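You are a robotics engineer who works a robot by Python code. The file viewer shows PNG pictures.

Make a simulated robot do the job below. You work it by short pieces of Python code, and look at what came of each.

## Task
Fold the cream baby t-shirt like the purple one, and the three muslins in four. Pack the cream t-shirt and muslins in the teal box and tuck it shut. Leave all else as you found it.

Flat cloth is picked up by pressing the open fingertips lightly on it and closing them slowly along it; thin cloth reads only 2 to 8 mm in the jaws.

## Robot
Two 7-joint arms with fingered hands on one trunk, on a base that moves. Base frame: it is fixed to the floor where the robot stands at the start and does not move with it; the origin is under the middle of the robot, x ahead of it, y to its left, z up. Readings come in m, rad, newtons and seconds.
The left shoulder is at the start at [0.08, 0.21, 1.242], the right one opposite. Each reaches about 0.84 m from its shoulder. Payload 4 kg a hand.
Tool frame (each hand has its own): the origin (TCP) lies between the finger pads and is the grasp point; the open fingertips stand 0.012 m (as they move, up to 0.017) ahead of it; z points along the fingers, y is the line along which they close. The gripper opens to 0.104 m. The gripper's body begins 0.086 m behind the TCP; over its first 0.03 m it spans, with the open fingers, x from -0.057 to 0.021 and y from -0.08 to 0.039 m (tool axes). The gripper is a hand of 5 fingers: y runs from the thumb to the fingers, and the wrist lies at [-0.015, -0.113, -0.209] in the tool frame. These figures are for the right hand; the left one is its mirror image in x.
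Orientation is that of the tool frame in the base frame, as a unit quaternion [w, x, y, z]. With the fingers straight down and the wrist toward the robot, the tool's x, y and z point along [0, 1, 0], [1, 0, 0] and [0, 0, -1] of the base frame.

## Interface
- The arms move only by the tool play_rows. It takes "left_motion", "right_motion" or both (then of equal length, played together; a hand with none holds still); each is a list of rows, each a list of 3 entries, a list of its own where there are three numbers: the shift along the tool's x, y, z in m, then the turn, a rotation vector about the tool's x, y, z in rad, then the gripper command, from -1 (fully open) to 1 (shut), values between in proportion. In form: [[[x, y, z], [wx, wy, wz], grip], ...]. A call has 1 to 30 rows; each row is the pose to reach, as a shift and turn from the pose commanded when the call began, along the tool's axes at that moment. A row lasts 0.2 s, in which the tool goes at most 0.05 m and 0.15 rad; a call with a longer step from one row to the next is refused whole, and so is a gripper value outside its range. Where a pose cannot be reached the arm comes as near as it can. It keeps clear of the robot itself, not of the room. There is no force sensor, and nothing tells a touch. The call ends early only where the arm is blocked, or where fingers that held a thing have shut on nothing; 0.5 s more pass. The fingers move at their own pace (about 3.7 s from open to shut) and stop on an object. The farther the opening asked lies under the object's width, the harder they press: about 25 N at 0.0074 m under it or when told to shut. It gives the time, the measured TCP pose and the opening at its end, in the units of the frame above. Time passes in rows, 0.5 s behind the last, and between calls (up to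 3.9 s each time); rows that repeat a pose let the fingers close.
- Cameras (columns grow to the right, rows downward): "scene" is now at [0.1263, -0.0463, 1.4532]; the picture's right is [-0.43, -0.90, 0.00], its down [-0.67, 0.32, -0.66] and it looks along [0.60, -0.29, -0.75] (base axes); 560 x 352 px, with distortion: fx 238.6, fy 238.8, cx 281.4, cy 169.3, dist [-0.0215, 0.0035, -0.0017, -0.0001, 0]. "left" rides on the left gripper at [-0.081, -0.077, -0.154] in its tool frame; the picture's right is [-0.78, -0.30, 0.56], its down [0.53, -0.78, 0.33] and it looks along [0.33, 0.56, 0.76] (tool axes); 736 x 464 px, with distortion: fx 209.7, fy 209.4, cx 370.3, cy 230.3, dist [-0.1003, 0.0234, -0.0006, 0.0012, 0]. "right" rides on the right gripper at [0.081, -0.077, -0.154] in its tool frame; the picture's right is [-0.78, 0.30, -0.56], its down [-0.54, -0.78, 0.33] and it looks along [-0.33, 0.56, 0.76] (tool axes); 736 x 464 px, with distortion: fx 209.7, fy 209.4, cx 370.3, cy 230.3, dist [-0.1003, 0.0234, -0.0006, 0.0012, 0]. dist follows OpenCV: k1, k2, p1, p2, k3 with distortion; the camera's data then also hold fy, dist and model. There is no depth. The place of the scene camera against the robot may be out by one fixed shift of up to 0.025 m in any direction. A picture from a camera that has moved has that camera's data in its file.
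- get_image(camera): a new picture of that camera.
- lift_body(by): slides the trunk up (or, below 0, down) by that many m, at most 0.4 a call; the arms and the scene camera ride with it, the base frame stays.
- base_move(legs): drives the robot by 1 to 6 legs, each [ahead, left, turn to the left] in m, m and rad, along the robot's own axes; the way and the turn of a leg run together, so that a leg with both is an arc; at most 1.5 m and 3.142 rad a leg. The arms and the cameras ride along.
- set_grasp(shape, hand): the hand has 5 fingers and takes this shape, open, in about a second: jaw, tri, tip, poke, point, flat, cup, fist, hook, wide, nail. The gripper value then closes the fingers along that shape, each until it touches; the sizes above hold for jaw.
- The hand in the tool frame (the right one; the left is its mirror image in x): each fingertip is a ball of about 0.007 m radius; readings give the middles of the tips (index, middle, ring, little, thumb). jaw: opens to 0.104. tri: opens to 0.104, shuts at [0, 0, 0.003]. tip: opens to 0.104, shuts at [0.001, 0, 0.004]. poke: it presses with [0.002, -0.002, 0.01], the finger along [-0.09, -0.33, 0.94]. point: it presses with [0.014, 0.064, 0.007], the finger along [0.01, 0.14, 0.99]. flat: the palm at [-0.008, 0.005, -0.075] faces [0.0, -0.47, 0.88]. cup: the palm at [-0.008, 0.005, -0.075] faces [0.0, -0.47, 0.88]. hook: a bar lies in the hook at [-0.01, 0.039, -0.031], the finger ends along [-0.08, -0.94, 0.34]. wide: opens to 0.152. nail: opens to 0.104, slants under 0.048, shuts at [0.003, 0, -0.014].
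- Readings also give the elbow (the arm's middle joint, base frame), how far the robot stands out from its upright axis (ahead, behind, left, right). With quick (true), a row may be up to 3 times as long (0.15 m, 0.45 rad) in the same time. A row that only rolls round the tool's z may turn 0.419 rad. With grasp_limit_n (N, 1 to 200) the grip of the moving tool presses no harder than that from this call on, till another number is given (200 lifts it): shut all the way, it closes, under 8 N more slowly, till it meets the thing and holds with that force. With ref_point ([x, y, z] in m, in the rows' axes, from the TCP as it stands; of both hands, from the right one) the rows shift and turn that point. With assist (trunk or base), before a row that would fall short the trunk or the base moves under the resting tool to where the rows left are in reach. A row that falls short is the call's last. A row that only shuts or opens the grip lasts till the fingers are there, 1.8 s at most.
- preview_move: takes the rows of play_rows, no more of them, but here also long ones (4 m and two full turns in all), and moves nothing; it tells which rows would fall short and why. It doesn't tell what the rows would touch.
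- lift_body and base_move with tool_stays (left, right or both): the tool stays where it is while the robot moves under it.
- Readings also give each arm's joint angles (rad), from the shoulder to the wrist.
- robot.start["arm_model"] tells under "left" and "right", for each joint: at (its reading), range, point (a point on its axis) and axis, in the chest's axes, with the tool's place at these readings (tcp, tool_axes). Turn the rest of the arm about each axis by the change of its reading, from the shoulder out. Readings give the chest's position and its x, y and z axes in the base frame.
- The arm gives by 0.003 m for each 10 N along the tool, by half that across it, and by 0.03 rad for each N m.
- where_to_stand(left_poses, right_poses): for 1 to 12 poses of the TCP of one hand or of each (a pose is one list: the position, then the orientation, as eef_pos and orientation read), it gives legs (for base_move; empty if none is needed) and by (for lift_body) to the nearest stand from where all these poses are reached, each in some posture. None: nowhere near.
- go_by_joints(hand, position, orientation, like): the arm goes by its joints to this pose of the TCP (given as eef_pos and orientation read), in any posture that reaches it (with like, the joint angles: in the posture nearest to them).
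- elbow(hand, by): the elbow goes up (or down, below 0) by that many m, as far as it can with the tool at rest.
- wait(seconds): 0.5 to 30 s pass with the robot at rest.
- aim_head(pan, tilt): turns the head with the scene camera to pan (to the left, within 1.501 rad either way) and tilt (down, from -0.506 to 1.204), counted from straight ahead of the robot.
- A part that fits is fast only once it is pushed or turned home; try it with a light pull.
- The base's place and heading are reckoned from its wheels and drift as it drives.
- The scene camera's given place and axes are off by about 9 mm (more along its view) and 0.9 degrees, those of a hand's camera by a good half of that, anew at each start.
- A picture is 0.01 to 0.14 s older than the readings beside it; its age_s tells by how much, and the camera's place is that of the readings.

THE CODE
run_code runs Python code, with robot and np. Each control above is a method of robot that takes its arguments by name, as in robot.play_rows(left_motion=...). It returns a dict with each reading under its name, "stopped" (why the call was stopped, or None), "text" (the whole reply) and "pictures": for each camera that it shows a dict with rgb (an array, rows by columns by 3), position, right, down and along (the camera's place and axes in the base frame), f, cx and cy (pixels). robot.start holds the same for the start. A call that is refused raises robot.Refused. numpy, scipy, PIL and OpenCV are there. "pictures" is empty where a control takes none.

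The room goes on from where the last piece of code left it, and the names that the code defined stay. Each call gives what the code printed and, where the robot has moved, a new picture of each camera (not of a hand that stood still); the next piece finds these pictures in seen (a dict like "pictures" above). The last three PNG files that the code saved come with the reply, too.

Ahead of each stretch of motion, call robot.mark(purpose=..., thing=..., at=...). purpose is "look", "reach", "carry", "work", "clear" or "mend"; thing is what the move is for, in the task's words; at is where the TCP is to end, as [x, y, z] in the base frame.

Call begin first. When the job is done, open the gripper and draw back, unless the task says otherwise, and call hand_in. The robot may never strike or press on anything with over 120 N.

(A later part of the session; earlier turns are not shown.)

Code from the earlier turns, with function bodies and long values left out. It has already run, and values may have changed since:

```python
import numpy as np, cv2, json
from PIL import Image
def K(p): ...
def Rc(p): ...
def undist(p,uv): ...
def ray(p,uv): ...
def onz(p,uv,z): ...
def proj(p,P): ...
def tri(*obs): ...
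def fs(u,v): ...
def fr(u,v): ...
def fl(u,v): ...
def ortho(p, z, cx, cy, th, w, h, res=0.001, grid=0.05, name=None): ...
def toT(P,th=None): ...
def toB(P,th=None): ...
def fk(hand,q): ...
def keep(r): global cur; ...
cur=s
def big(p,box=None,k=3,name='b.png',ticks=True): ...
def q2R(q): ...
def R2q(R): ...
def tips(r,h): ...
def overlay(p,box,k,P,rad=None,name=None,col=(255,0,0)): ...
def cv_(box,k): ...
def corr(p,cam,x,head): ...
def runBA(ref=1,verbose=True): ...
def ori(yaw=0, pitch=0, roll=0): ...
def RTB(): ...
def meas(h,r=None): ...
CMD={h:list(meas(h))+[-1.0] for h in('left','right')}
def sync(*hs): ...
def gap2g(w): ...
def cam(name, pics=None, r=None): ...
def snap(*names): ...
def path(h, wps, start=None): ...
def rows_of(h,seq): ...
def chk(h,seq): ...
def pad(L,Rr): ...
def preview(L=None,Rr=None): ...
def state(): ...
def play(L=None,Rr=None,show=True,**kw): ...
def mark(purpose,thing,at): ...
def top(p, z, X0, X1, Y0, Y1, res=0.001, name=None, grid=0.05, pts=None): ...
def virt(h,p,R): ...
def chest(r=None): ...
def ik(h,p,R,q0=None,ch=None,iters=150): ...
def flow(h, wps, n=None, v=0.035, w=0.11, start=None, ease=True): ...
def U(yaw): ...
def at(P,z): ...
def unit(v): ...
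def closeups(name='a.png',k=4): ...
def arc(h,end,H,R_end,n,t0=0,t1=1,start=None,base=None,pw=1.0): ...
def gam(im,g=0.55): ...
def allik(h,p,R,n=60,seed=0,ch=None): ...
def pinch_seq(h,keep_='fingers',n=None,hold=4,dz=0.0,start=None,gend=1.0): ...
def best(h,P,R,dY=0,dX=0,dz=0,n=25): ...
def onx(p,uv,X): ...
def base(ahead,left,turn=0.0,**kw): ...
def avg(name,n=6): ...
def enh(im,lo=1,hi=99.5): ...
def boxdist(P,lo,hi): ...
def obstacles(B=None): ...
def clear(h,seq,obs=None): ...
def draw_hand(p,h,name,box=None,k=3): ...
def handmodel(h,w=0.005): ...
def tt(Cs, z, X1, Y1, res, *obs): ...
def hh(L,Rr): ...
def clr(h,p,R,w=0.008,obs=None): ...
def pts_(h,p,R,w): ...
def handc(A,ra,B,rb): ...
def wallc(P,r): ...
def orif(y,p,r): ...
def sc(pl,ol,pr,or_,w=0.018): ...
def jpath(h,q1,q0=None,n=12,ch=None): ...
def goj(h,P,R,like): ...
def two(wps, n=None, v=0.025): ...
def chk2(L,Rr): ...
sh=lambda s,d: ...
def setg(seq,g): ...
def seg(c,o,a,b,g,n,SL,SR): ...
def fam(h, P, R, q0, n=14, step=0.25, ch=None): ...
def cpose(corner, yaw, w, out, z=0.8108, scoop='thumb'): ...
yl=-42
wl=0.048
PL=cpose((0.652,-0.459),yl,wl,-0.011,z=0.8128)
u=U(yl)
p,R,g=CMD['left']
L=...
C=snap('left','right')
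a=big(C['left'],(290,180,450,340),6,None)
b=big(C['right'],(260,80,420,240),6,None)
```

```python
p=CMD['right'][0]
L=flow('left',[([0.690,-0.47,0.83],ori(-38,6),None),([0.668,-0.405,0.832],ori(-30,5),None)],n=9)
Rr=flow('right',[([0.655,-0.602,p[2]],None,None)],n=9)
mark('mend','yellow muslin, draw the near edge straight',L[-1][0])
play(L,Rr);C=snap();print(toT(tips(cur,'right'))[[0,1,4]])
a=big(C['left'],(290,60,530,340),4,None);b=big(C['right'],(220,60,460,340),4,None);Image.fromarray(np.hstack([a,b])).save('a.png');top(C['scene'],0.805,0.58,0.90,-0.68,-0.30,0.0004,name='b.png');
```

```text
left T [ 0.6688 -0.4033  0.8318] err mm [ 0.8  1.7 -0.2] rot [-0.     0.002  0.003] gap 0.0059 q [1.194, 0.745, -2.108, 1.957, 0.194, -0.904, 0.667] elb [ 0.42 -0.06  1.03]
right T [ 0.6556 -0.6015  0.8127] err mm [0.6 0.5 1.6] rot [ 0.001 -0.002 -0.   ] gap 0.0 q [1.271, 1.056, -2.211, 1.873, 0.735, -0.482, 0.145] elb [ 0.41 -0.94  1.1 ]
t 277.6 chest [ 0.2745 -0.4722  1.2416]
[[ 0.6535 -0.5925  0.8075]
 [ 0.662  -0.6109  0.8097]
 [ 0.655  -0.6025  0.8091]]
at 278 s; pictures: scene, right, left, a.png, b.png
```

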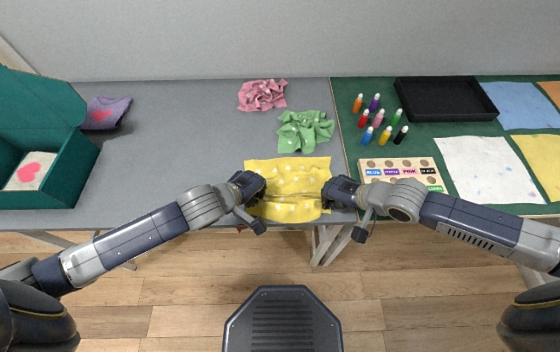

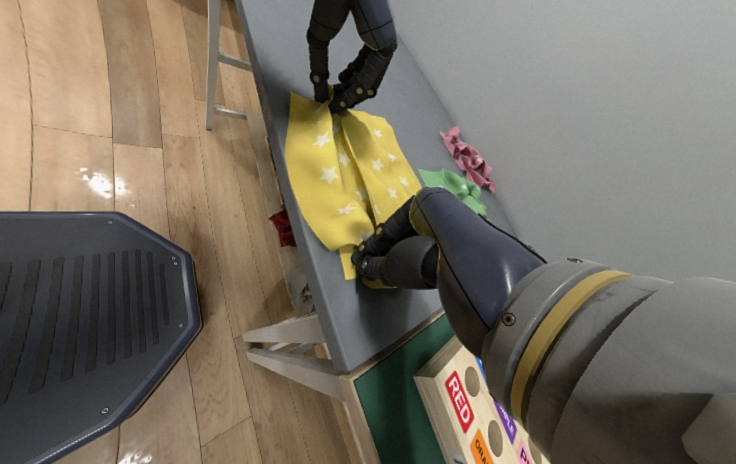

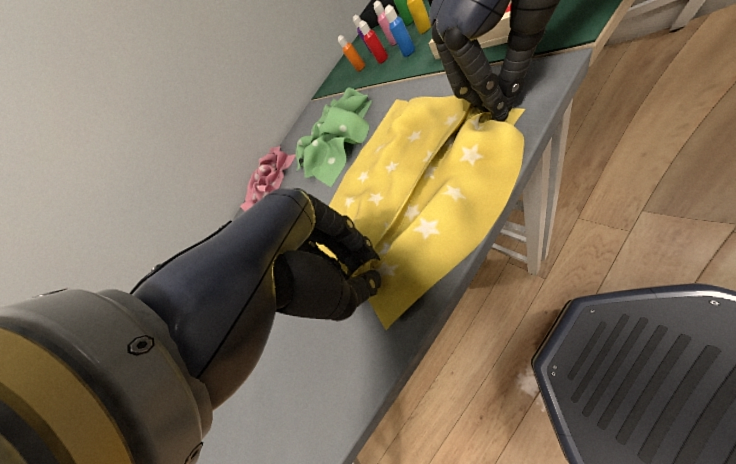

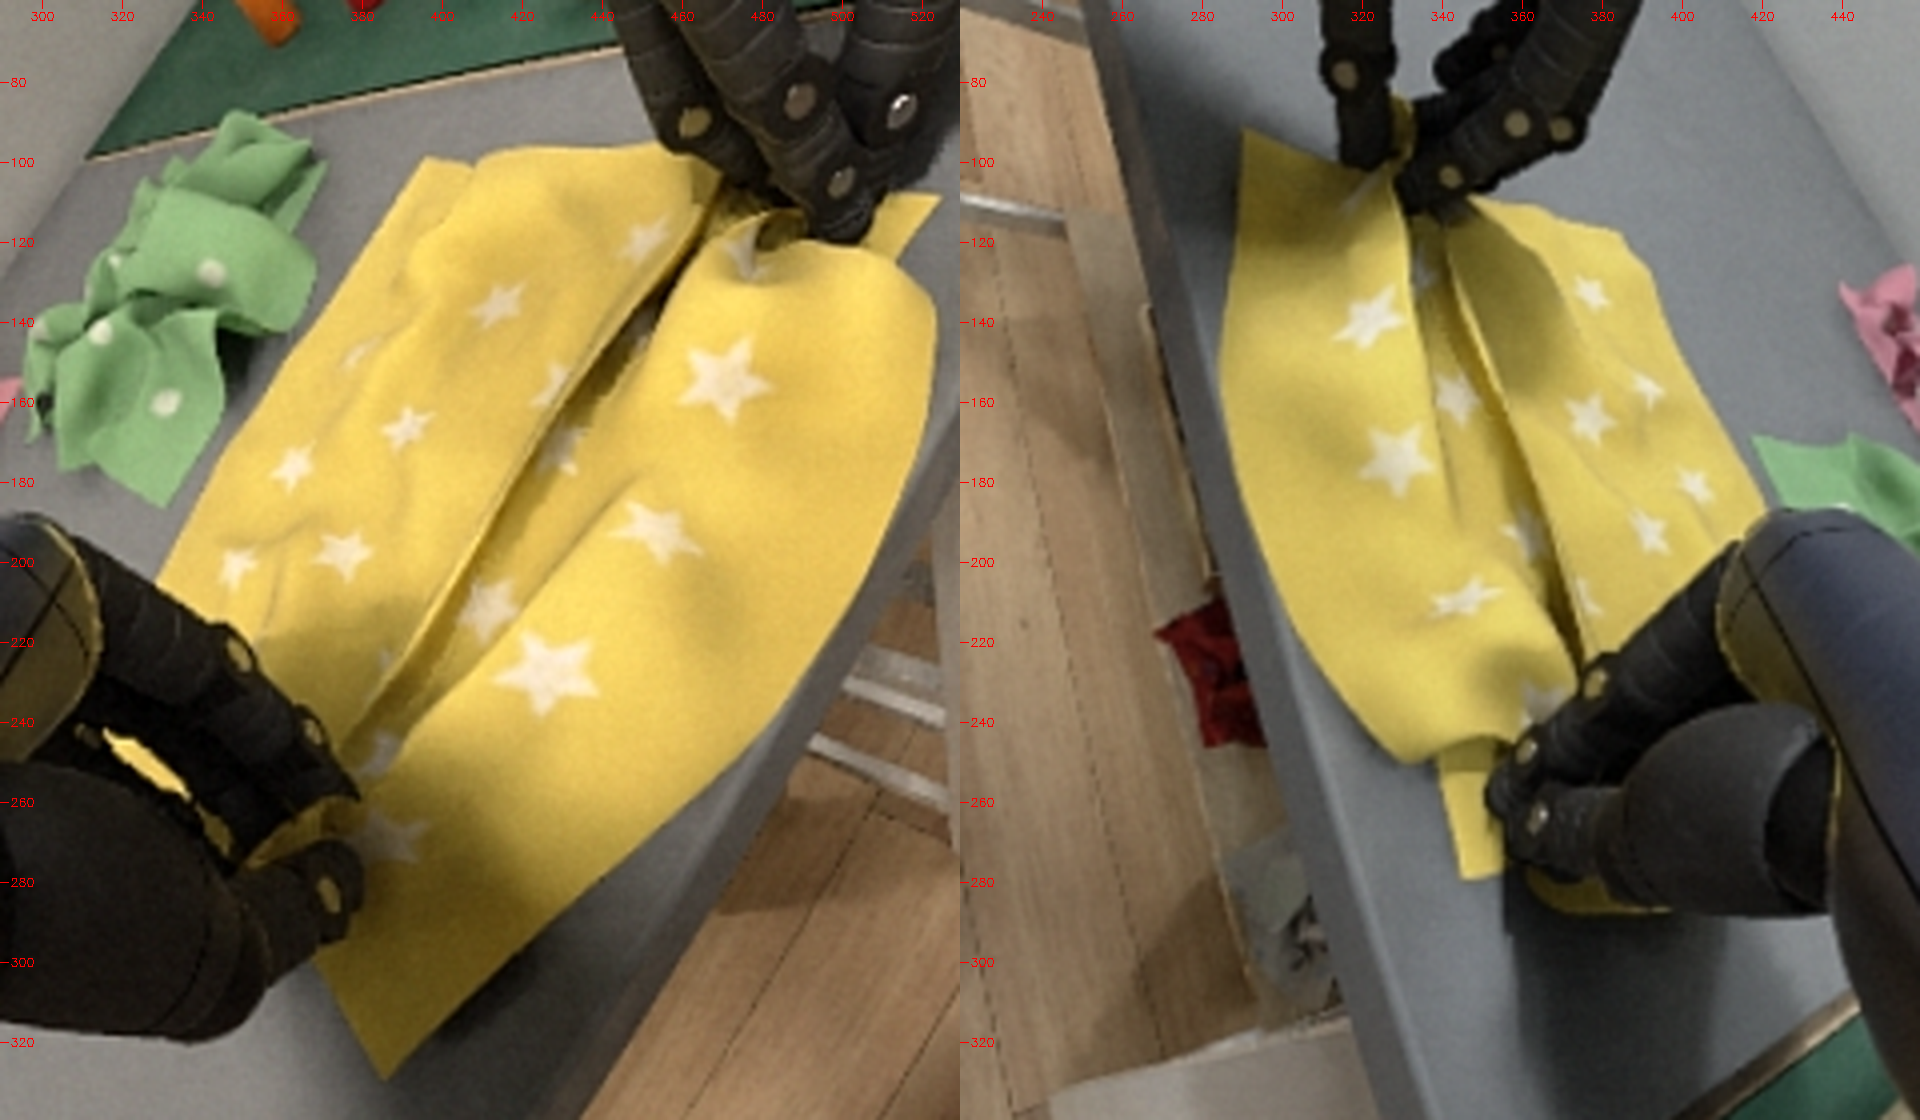

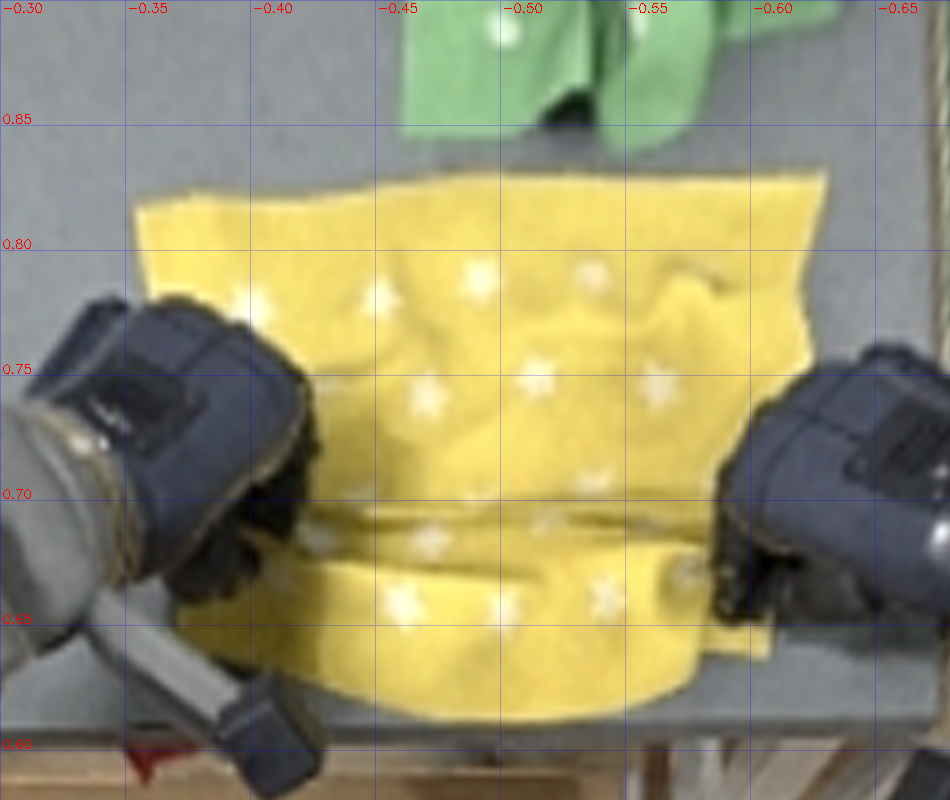

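```python
L=flow('left',[([0.685,-0.362,0.816],ori(-32,4),None)],n=5)
L+=path('left',[([0.682,-0.360,0.8135],None,gap2g(0.03),6),([0.680,-0.358,0.845],ori(-42,2),gap2g(0.05),4)],L[-1])
p=CMD['right'][0]
Rr=path('right',[([0.655,-0.606,p[2]],None,None,5),(None,None,None,4),([0.660,-0.602,0.83],None,gap2g(0.015),2),([0.675,-0.59,0.845],ori(42,2),gap2g(0.05),5)])
play(L,Rr);C=snap()
top(C['left'],0.803,0.58,0.88,-0.66,-0.28,0.0004,name='a.png');top(C['right'],0.803,0.58,0.88,-0.66,-0.28,0.0004,name='b.png');top(C['scene'],0.805,0.58,0.88,-0.66,-0.28,0.0004,name='c.png');
```

```text
left T [ 0.6806 -0.3565  0.8447] err mm [ 0.6  1.5 -0.3] rot [-0.006 -0.001 -0.   ] gap 0.049 q [1.124, 1.131, -2.098, 1.923, 0.651, -0.642, 0.468] elb [ 0.46 -0.01  1.12]
right T [ 0.6757 -0.5887  0.8441] err mm [ 0.7  1.3 -0.9] rot [ 0.002  0.001 -0.001] gap 0.0468 q [1.182, 1.016, -2.042, 1.927, 0.682, -0.731, 0.307] elb [ 0.43 -0.93  1.09]
t 282.5 chest [ 0.275  -0.4721  1.2414]
at 283 s; pictures: scene, right, left, a.png, b.png, c.png
```

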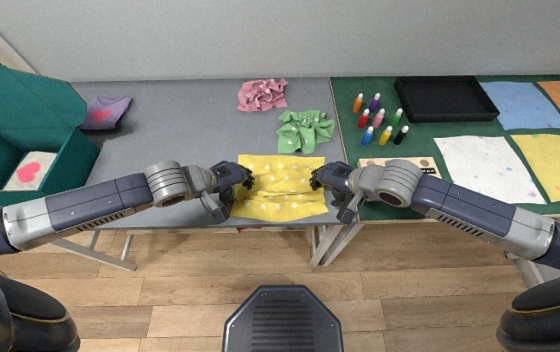

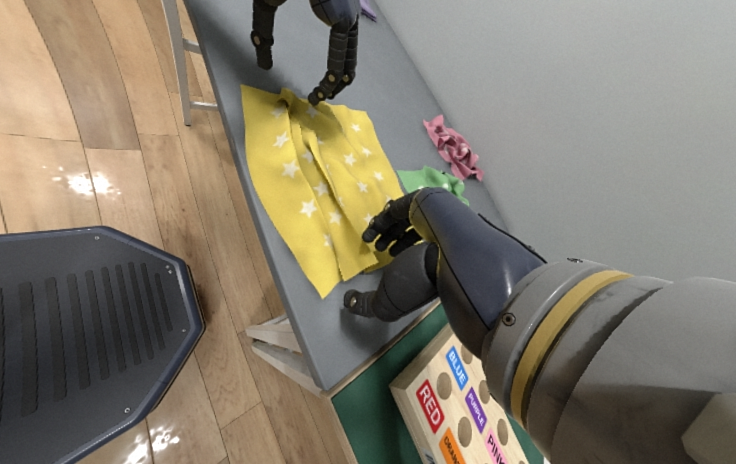

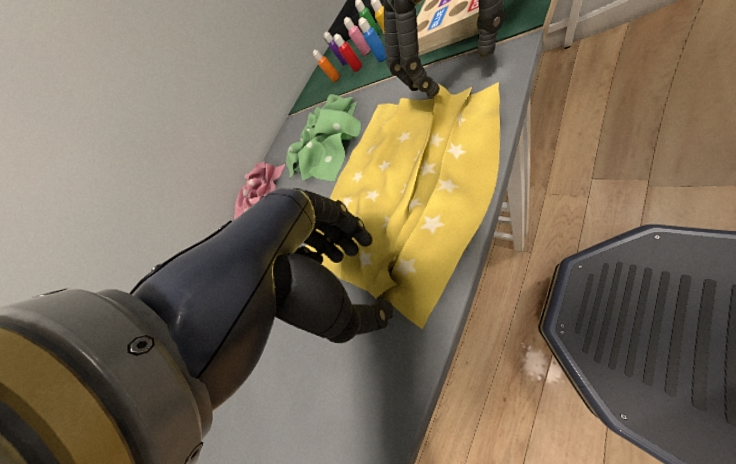

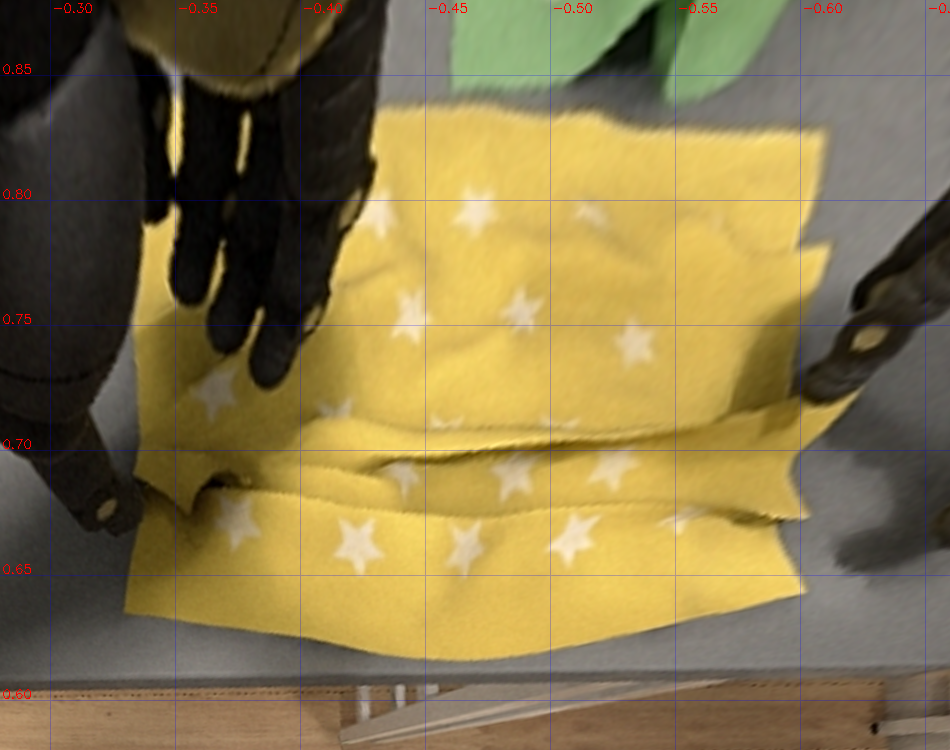

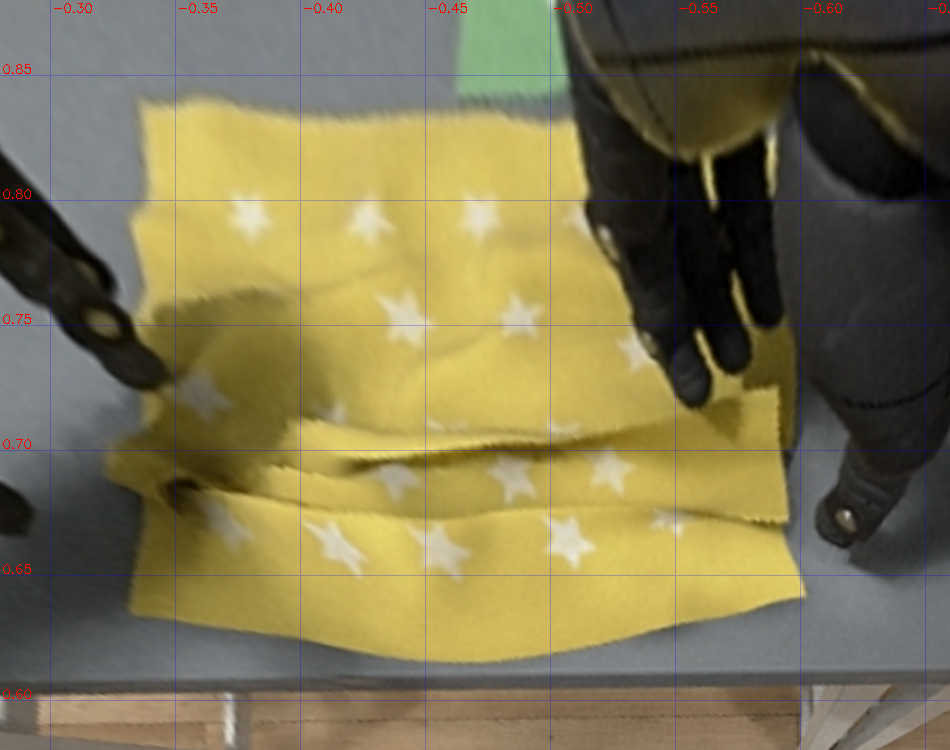

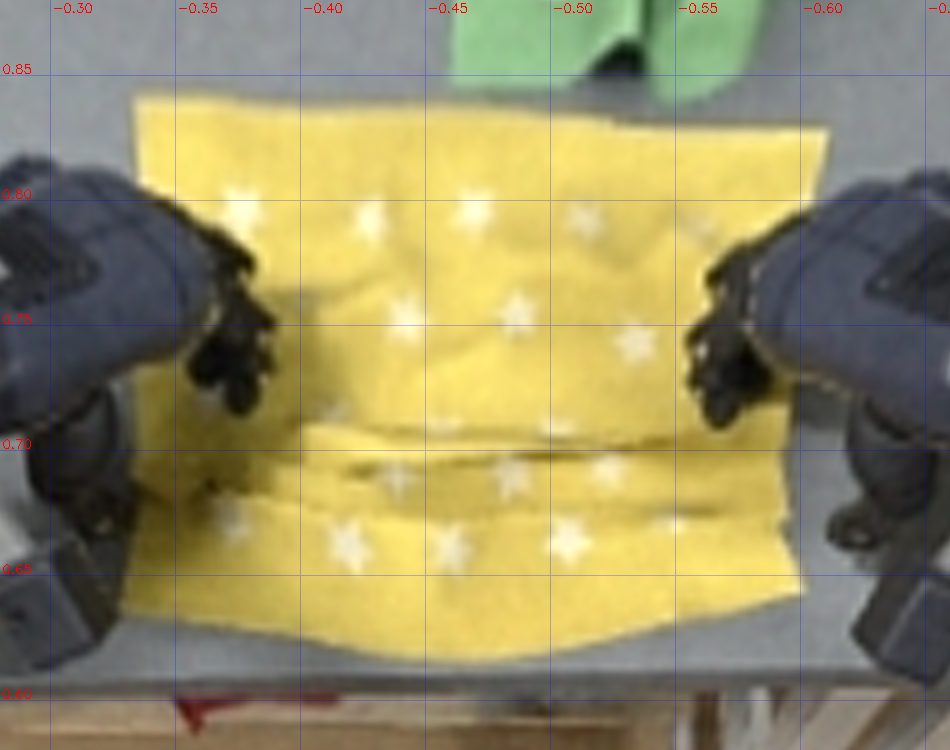

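```python
def ridge(h,n=None,dz0=0.0,dz=0.0,keep_='fingers',start=None):
    p,R,g=start or CMD[h];w=(1-g)/2*0.104;u=R[:,1].copy();u[2]=0;u=unit(u);n=n or int(w/0.0037)
    sh={'fingers':w/2-0.001,'thumb':-(w/2),'mid':0.0}[keep_];f=(w-0.012)/w;q=p+u*sh+[0,0,dz]
    return path(h,[(p+(q-p)*f,None,gap2g(0.012),n),(p+(q-p)*(f+(1-f)/3),None,1.0,1),(q,None,1.0,2),(None,None,1.0,1)],start)
yl,yr=-50,55;wl=wr=0.044
PL=cpose((0.635,-0.331),yl,wl,-0.014,z=0.8115);PR=cpose((0.642,-0.601),yr,wr,-0.014,z=0.8115)
L=flow('left',[(PL+[0,0,0.015],ori(yl,3),gap2g(wl)),(PL,None,None)],n=5);Rr=flow('right',[(PR+[0,0,0.015],ori(yr,3),gap2g(wr)),(PR,None,None)],n=5)
t=preview(L,Rr)
mark('mend','yellow muslin, near corners',PL)
play(L,Rr);print(toT(tips(cur,'left'))[[0,1,4]],toT(tips(cur,'right'))[[0,1,4]]);closeups('b.png')
play(ridge('left',dz=-0.0005),ridge('right',dz=-0.0005),grasp_limit_n=8);print(toT(tips(cur,'left'))[[0,1,4]],toT(tips(cur,'right'))[[0,1,4]]);C=closeups('a.png')
a=big(C['right'],(200,40,400,220),5,None);b=big(C['left'],(370,30,570,210),5,None);Image.fromarray(np.hstack([a,b])).save('c.png')
```

```text
left max step [0.01  0.046] rows 5
right max step [0.014 0.067] rows 5
every row is in reach
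left fingertips at the last pose, as now bent (base frame): [[0.48, -0.621, 0.809], [0.496, -0.616, 0.809], [0.512, -0.611, 0.813], [0.526, -0.607, 0.825], [0.466, -0.557, 0.807]]
right fingertips at the last pose, as now bent (base frame): [[0.427, -0.753, 0.808], [0.436, -0.767, 0.808], [0.445, -0.78, 0.811], [0.454, -0.793, 0.824], [0.376, -0.793, 0.806]]
left T [ 0.663  -0.363   0.8139] err mm [0.  1.3 2.4] rot [-0.    -0.    -0.001] gap 0.044 q [1.103, 1.136, -2.208, 1.852, 0.681, -0.478, 0.346] elb [ 0.47 -0.01  1.13]
right T [ 0.6672 -0.5636  0.8137] err mm [0.2 1.8 2.2] rot [-0.    -0.001  0.001] gap 0.0431 q [1.052, 1.066, -2.121, 1.803, 0.857, -0.532, 0.086] elb [ 0.47 -0.92  1.11]
t 284.0 chest [ 0.2735 -0.472   1.2417]
[[ 0.6773 -0.3887  0.8115]
 [ 0.6905 -0.3778  0.8115]
 [ 0.6445 -0.3384  0.8097]] [[ 0.6788 -0.5371  0.8103]
 [ 0.6927 -0.5463  0.8115]
 [ 0.6511 -0.5886  0.8099]]
left T [ 0.6767 -0.3792  0.8115] err mm [0.2 1.2 0.5] rot [-0.     0.    -0.003] gap 0.0084 q [1.035, 1.103, -2.159, 1.81, 0.681, -0.51, 0.36] elb [ 0.48 -0.02  1.12]
right T [ 0.68   -0.5466  0.8107] err mm [ 1.   1.5 -0.3] rot [0.    0.001 0.001] gap 0.0109 q [0.983, 1.031, -2.072, 1.758, 0.843, -0.559, 0.105] elb [ 0.48 -0.91  1.1 ]
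t 287.5 chest [ 0.2749 -0.472   1.2414]
[[ 0.6785 -0.3897  0.8092]
 [ 0.6915 -0.3805  0.8087]
 [ 0.6715 -0.3758  0.8105]] [[ 0.6807 -0.5357  0.8078]
 [ 0.6953 -0.5442  0.8093]
 [ 0.6764 -0.5504  0.8102]]
at 288 s; pictures: scene, right, left, b.png, a.png, c.png
```

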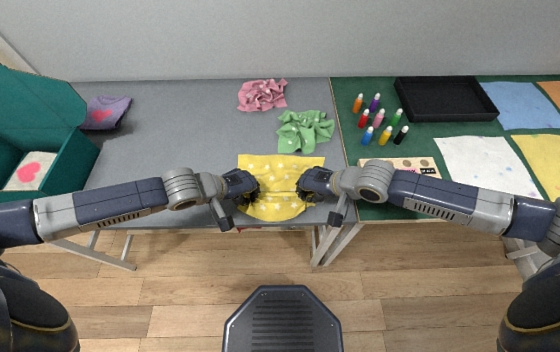

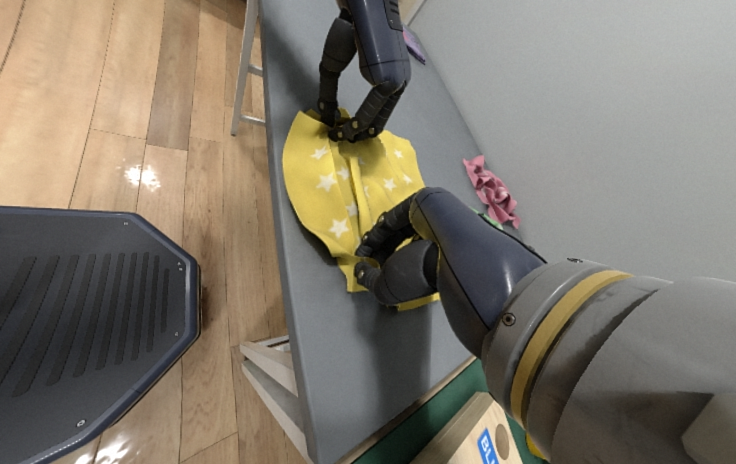

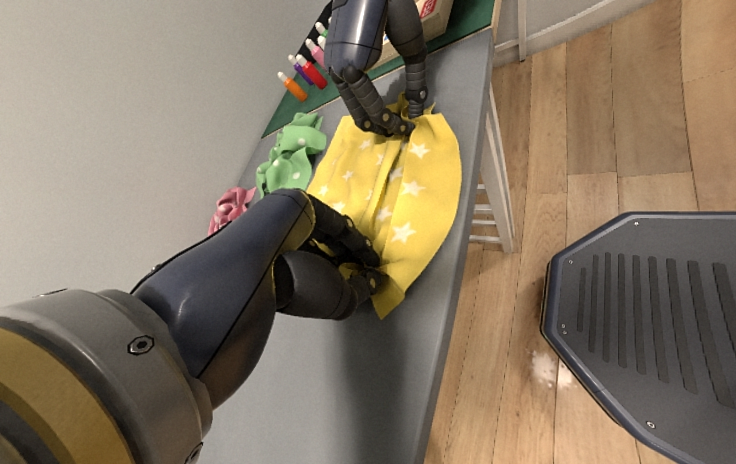

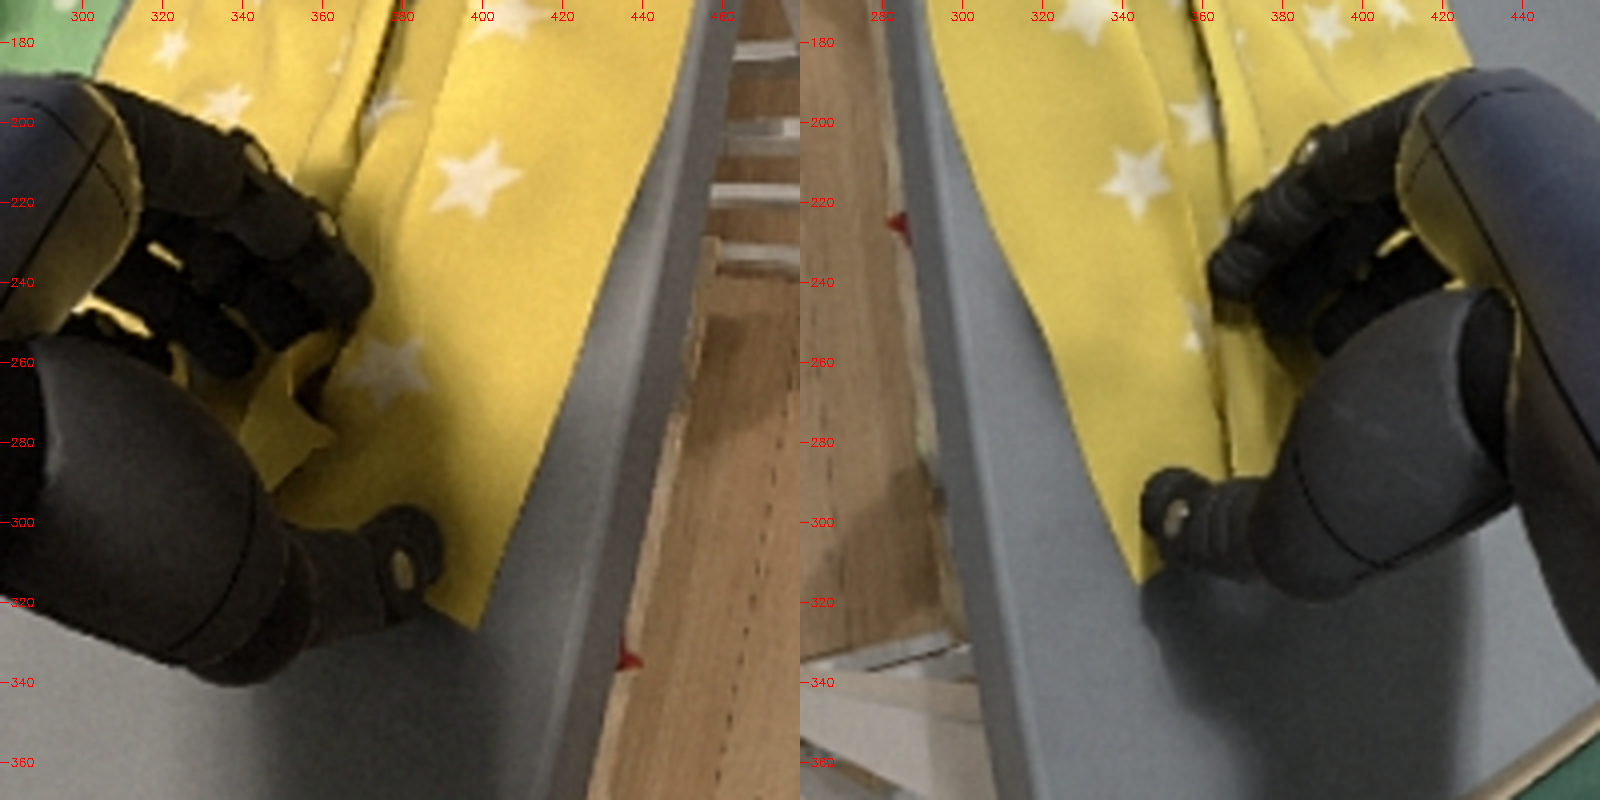

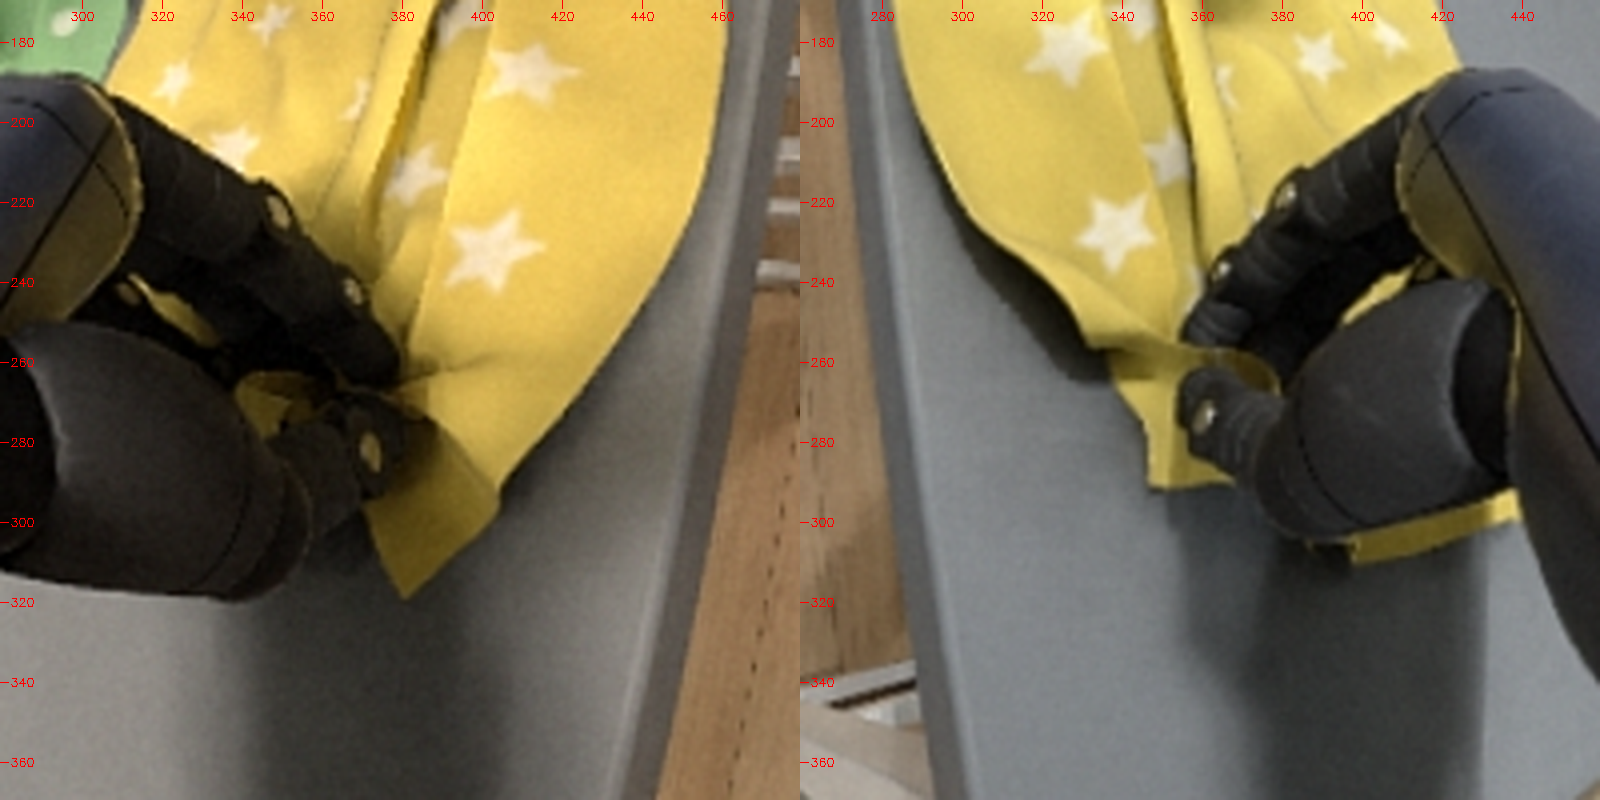

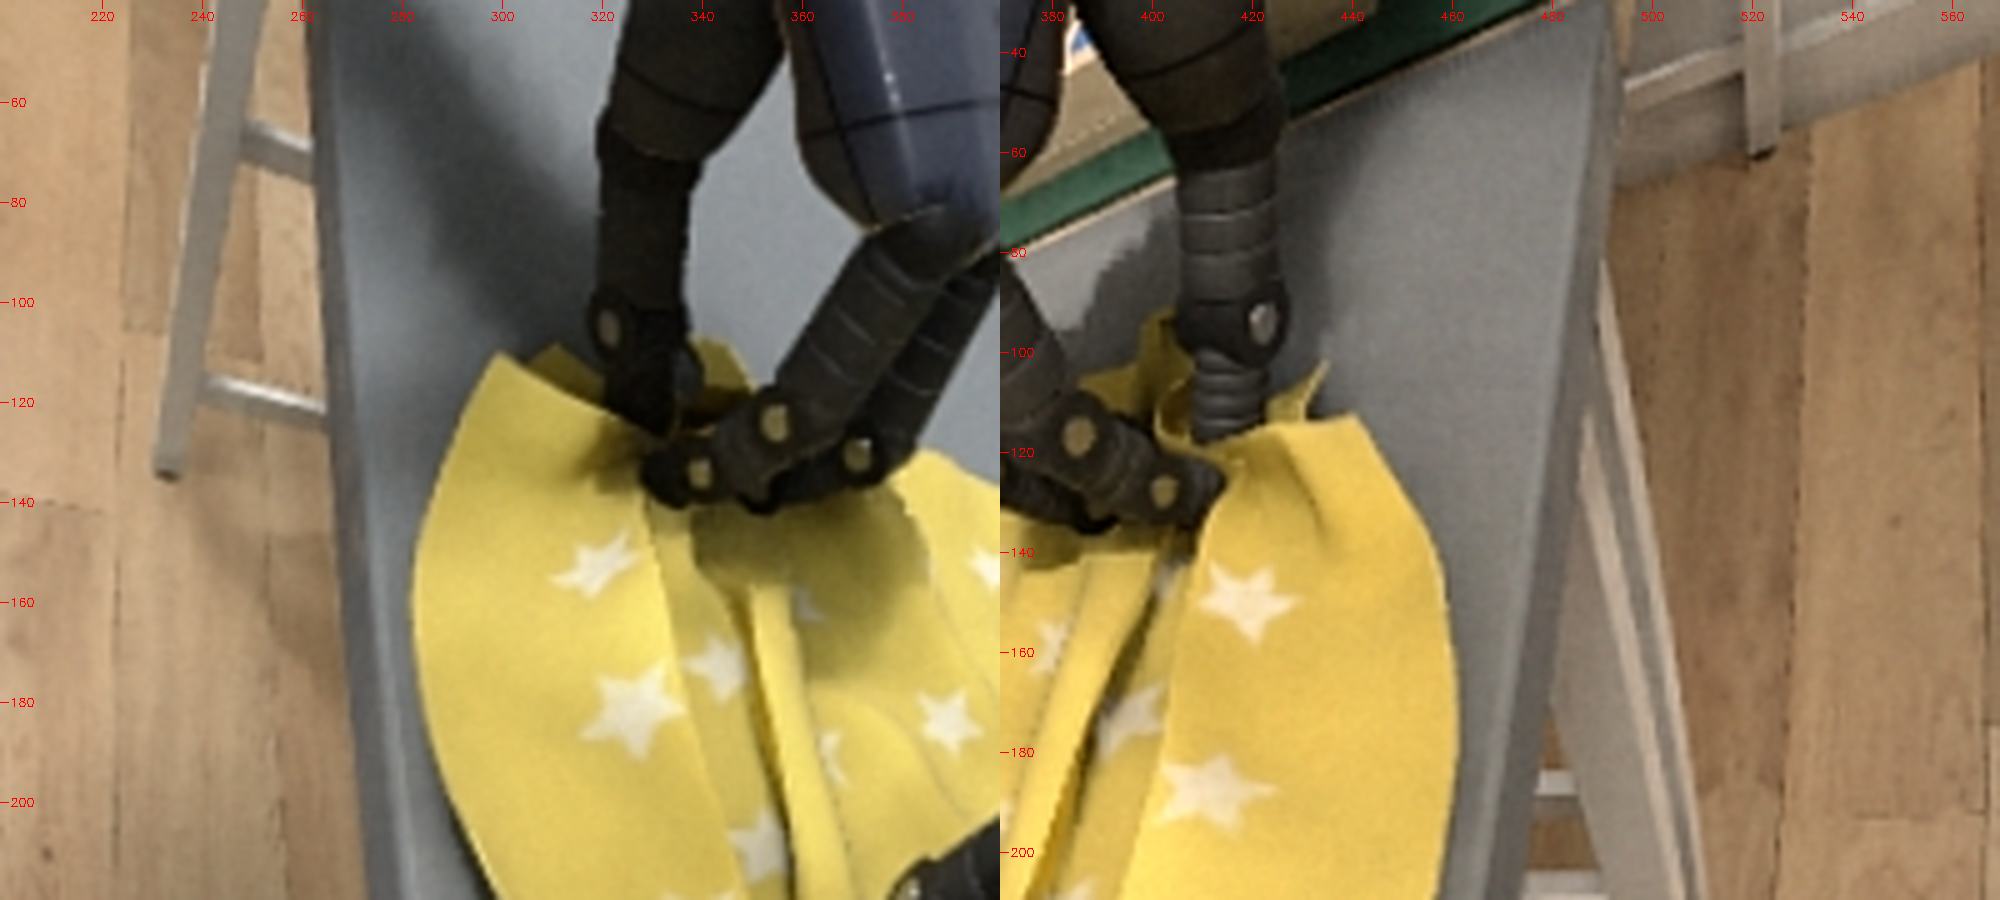

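```python
L,Rr=two([([0.695,-0.463,0.89],[0,-0.176,0],(-46,3),(50,3)),([0.71,-0.463,1.0],[0,-0.180,0],(-42,6),(44,6)),([0.71,-0.463,1.075],[0,-0.182,0],(-40,10),(40,10))],v=0.03)
t=preview(L,Rr);print(hh(L,Rr))
if 'every row is in reach' in t:
    mark('carry','yellow muslin, hang it out flat',L[-1][0]);play(L,Rr);C=snap()
    a=big(C['left'],(290,60,600,400),3,None);b=big(C['right'],(140,60,450,400),3,None);Image.fromarray(np.hstack([a,b])).save('a.png');big(C['scene'],(170,90,390,260),5,'b.png')
```

```text
left max step [0.033 0.029] rows 10
right max step [0.033 0.037] rows 10
every row is in reach
left fingertips at the last pose, as now bent (base frame): [[0.515, -0.624, 1.073], [0.531, -0.617, 1.074], [0.544, -0.605, 1.076], [0.557, -0.598, 1.088], [0.512, -0.61, 1.073]]
right fingertips at the last pose, as now bent (base frame): [[0.454, -0.773, 1.073], [0.46, -0.789, 1.074], [0.462, -0.805, 1.075], [0.467, -0.819, 1.089], [0.442, -0.782, 1.072]]
(0.083, 0)
left T [ 0.7105 -0.3705  1.0748] err mm [ 0.5  1.5 -0.2] rot [-0.002 -0.003  0.004] gap 0.0074 q [1.08, 1.616, -1.506, 2.145, 1.283, -0.846, 0.504] elb [0.48 0.01 1.25]
right T [ 0.7102 -0.553   1.0742] err mm [ 0.2  1.  -0.8] rot [ 0.003 -0.003 -0.003] gap 0.0093 q [0.948, 1.433, -1.403, 2.135, 1.154, -1.056, 0.525] elb [ 0.51 -0.94  1.2 ]
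t 290.2 chest [ 0.2752 -0.472   1.2419]
at 291 s; pictures: scene, right, left, a.png, b.png
```

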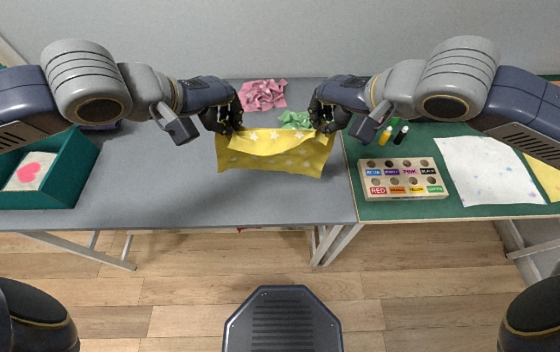

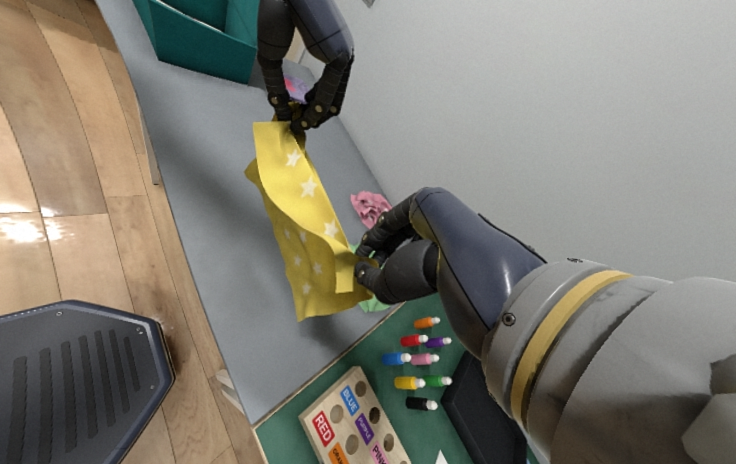

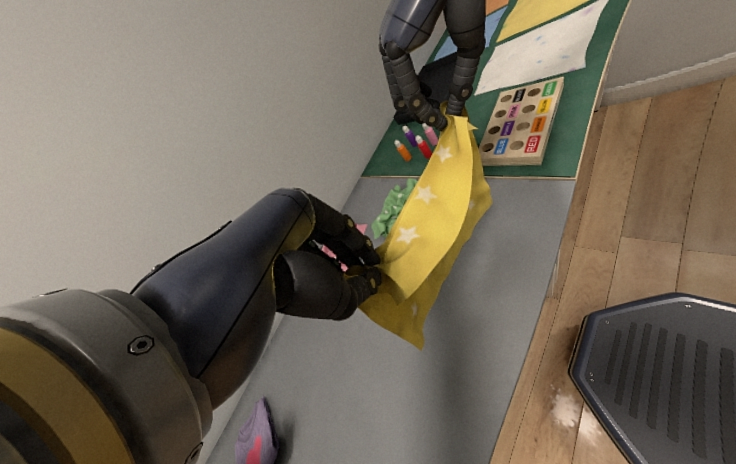

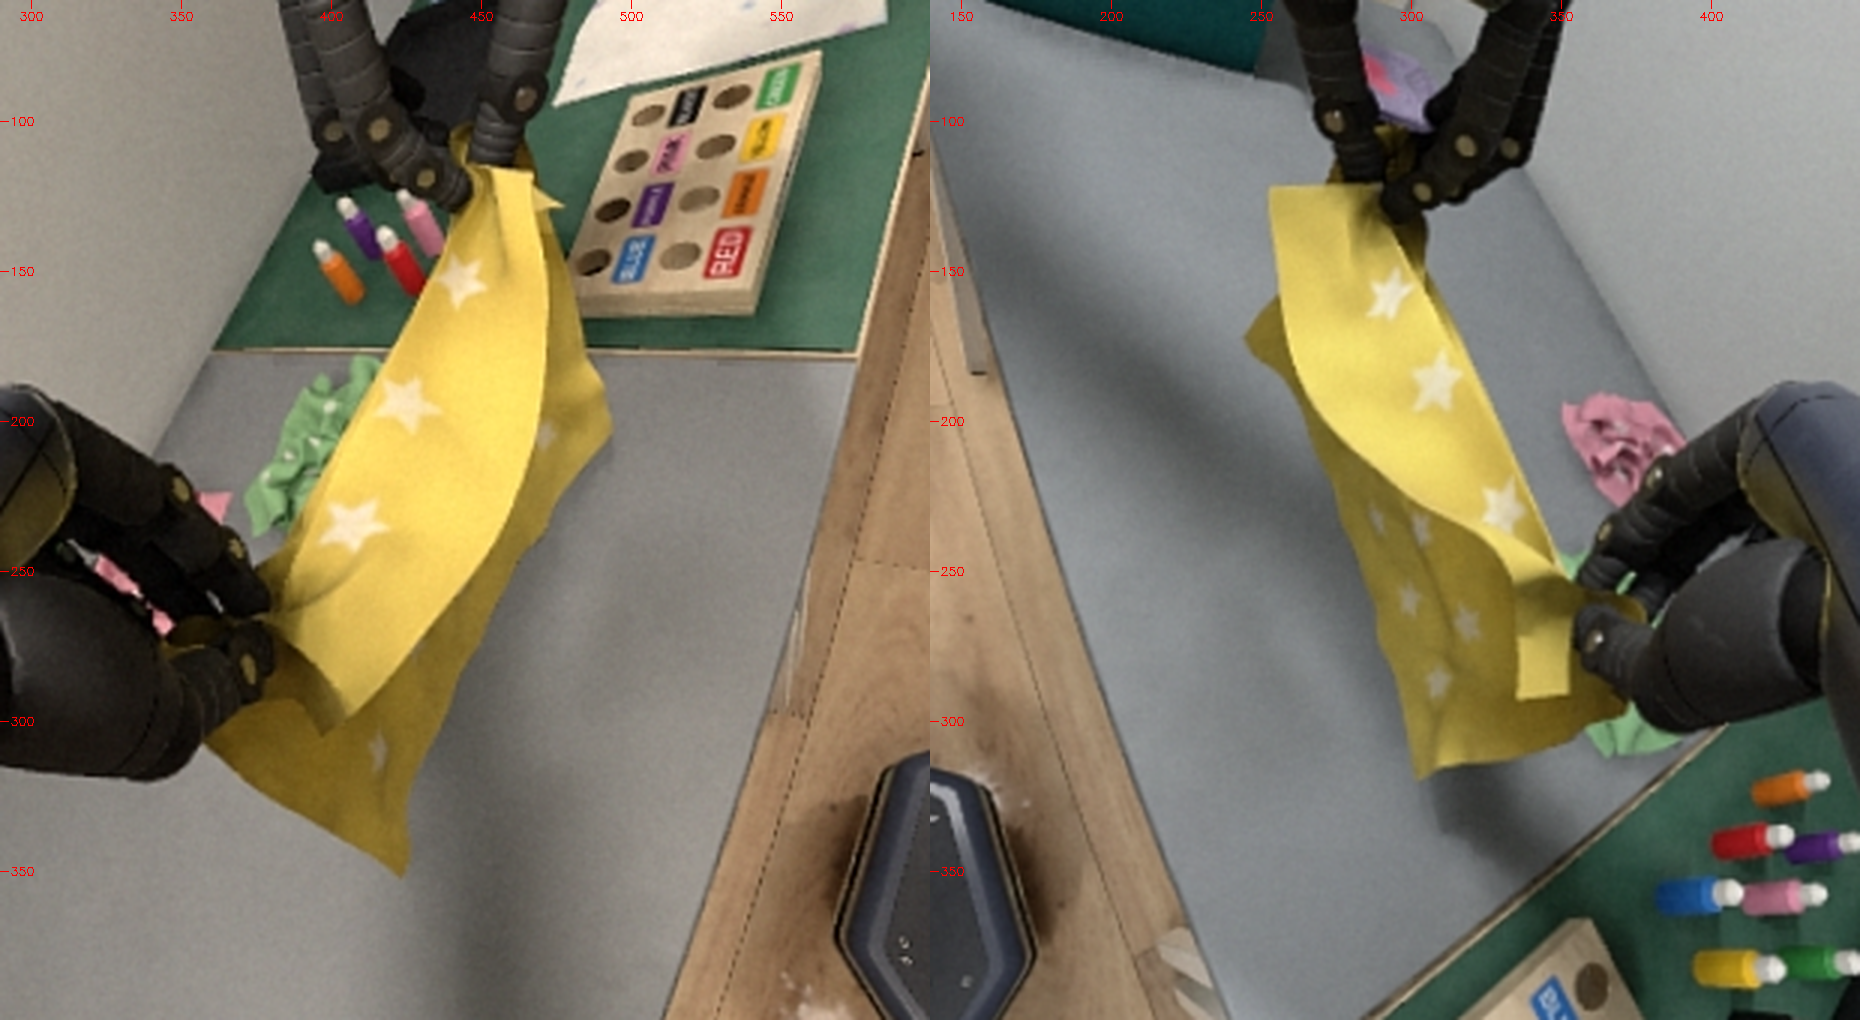

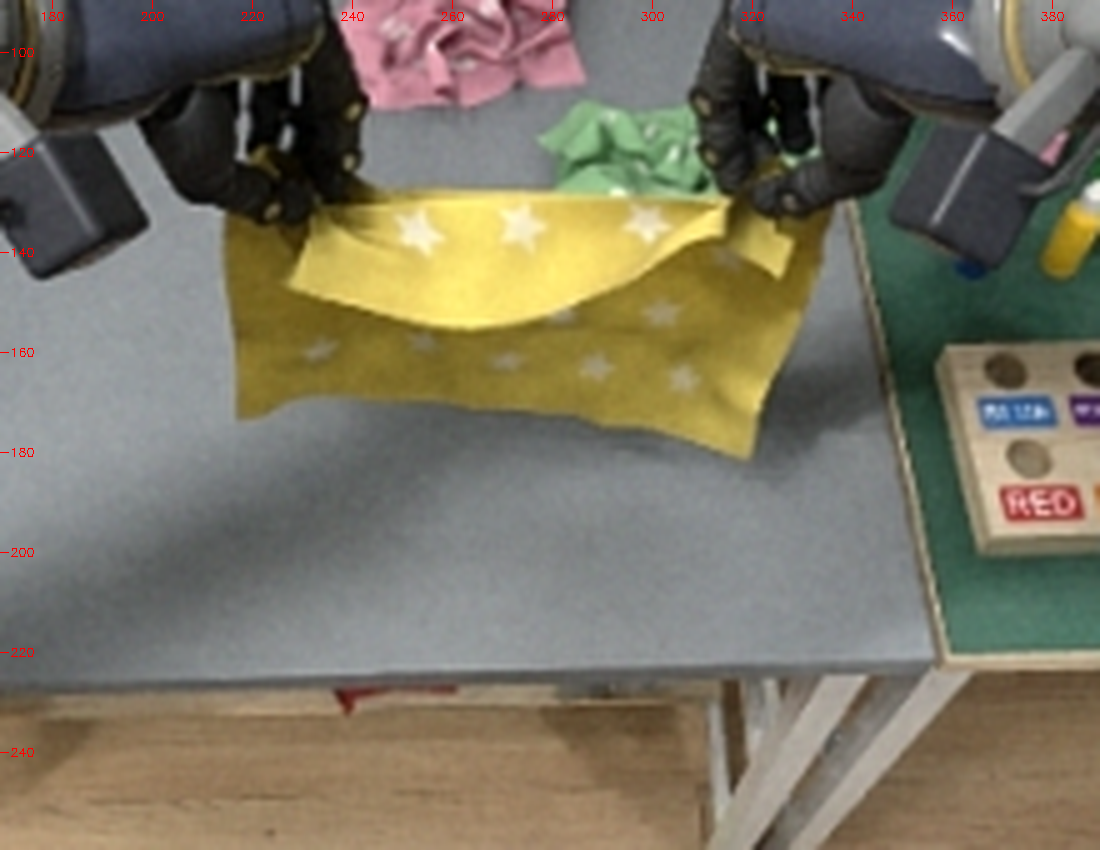

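```python
print(tri((C['left'],(423,351)),(C['scene'],(217,173)),(C['right'],(244,172))),tri((C['right'],(303,319)),(C['scene'],(319,181)),(C['left'],(493,205))))
print('flap',tri((C['left'],(399,304)),(C['scene'],(228,147))),tri((C['right'],(335,292)),(C['scene'],(326,145))))
mark('carry','yellow muslin to the free part of the table',[0.74,-0.21,1.075])
base(0.03,0.255)
```

```text
(array([ 0.7114, -0.3079,  0.9046]), [0.0015, 0.0014, 0.0009]) (array([ 0.7216, -0.5772,  0.8507]), [0.0082, 0.0059, 0.0028])
flap (array([ 0.7034, -0.3575,  1.0231]), [0.0014, 0.0014]) (array([ 0.6859, -0.5612,  1.0496]), [0.0012, 0.0012])
left T [ 0.7425 -0.1131  1.0742] err mm [0. 0. 0.] rot [0. 0. 0.] gap 0.0074 q [1.08, 1.616, -1.506, 2.149, 1.272, -0.85, 0.518] elb [0.51 0.27 1.25]
right T [ 0.7425 -0.2956  1.0736] err mm [0. 0. 0.] rot [0. 0. 0.] gap 0.0093 q [0.948, 1.429, -1.405, 2.131, 1.154, -1.054, 0.524] elb [ 0.54 -0.68  1.2 ]
t 294.2 chest [ 0.3073 -0.2146  1.242 ]
[0.1972, -0.3112, -0.4]
at 294 s; pictures: scene, right, left
```

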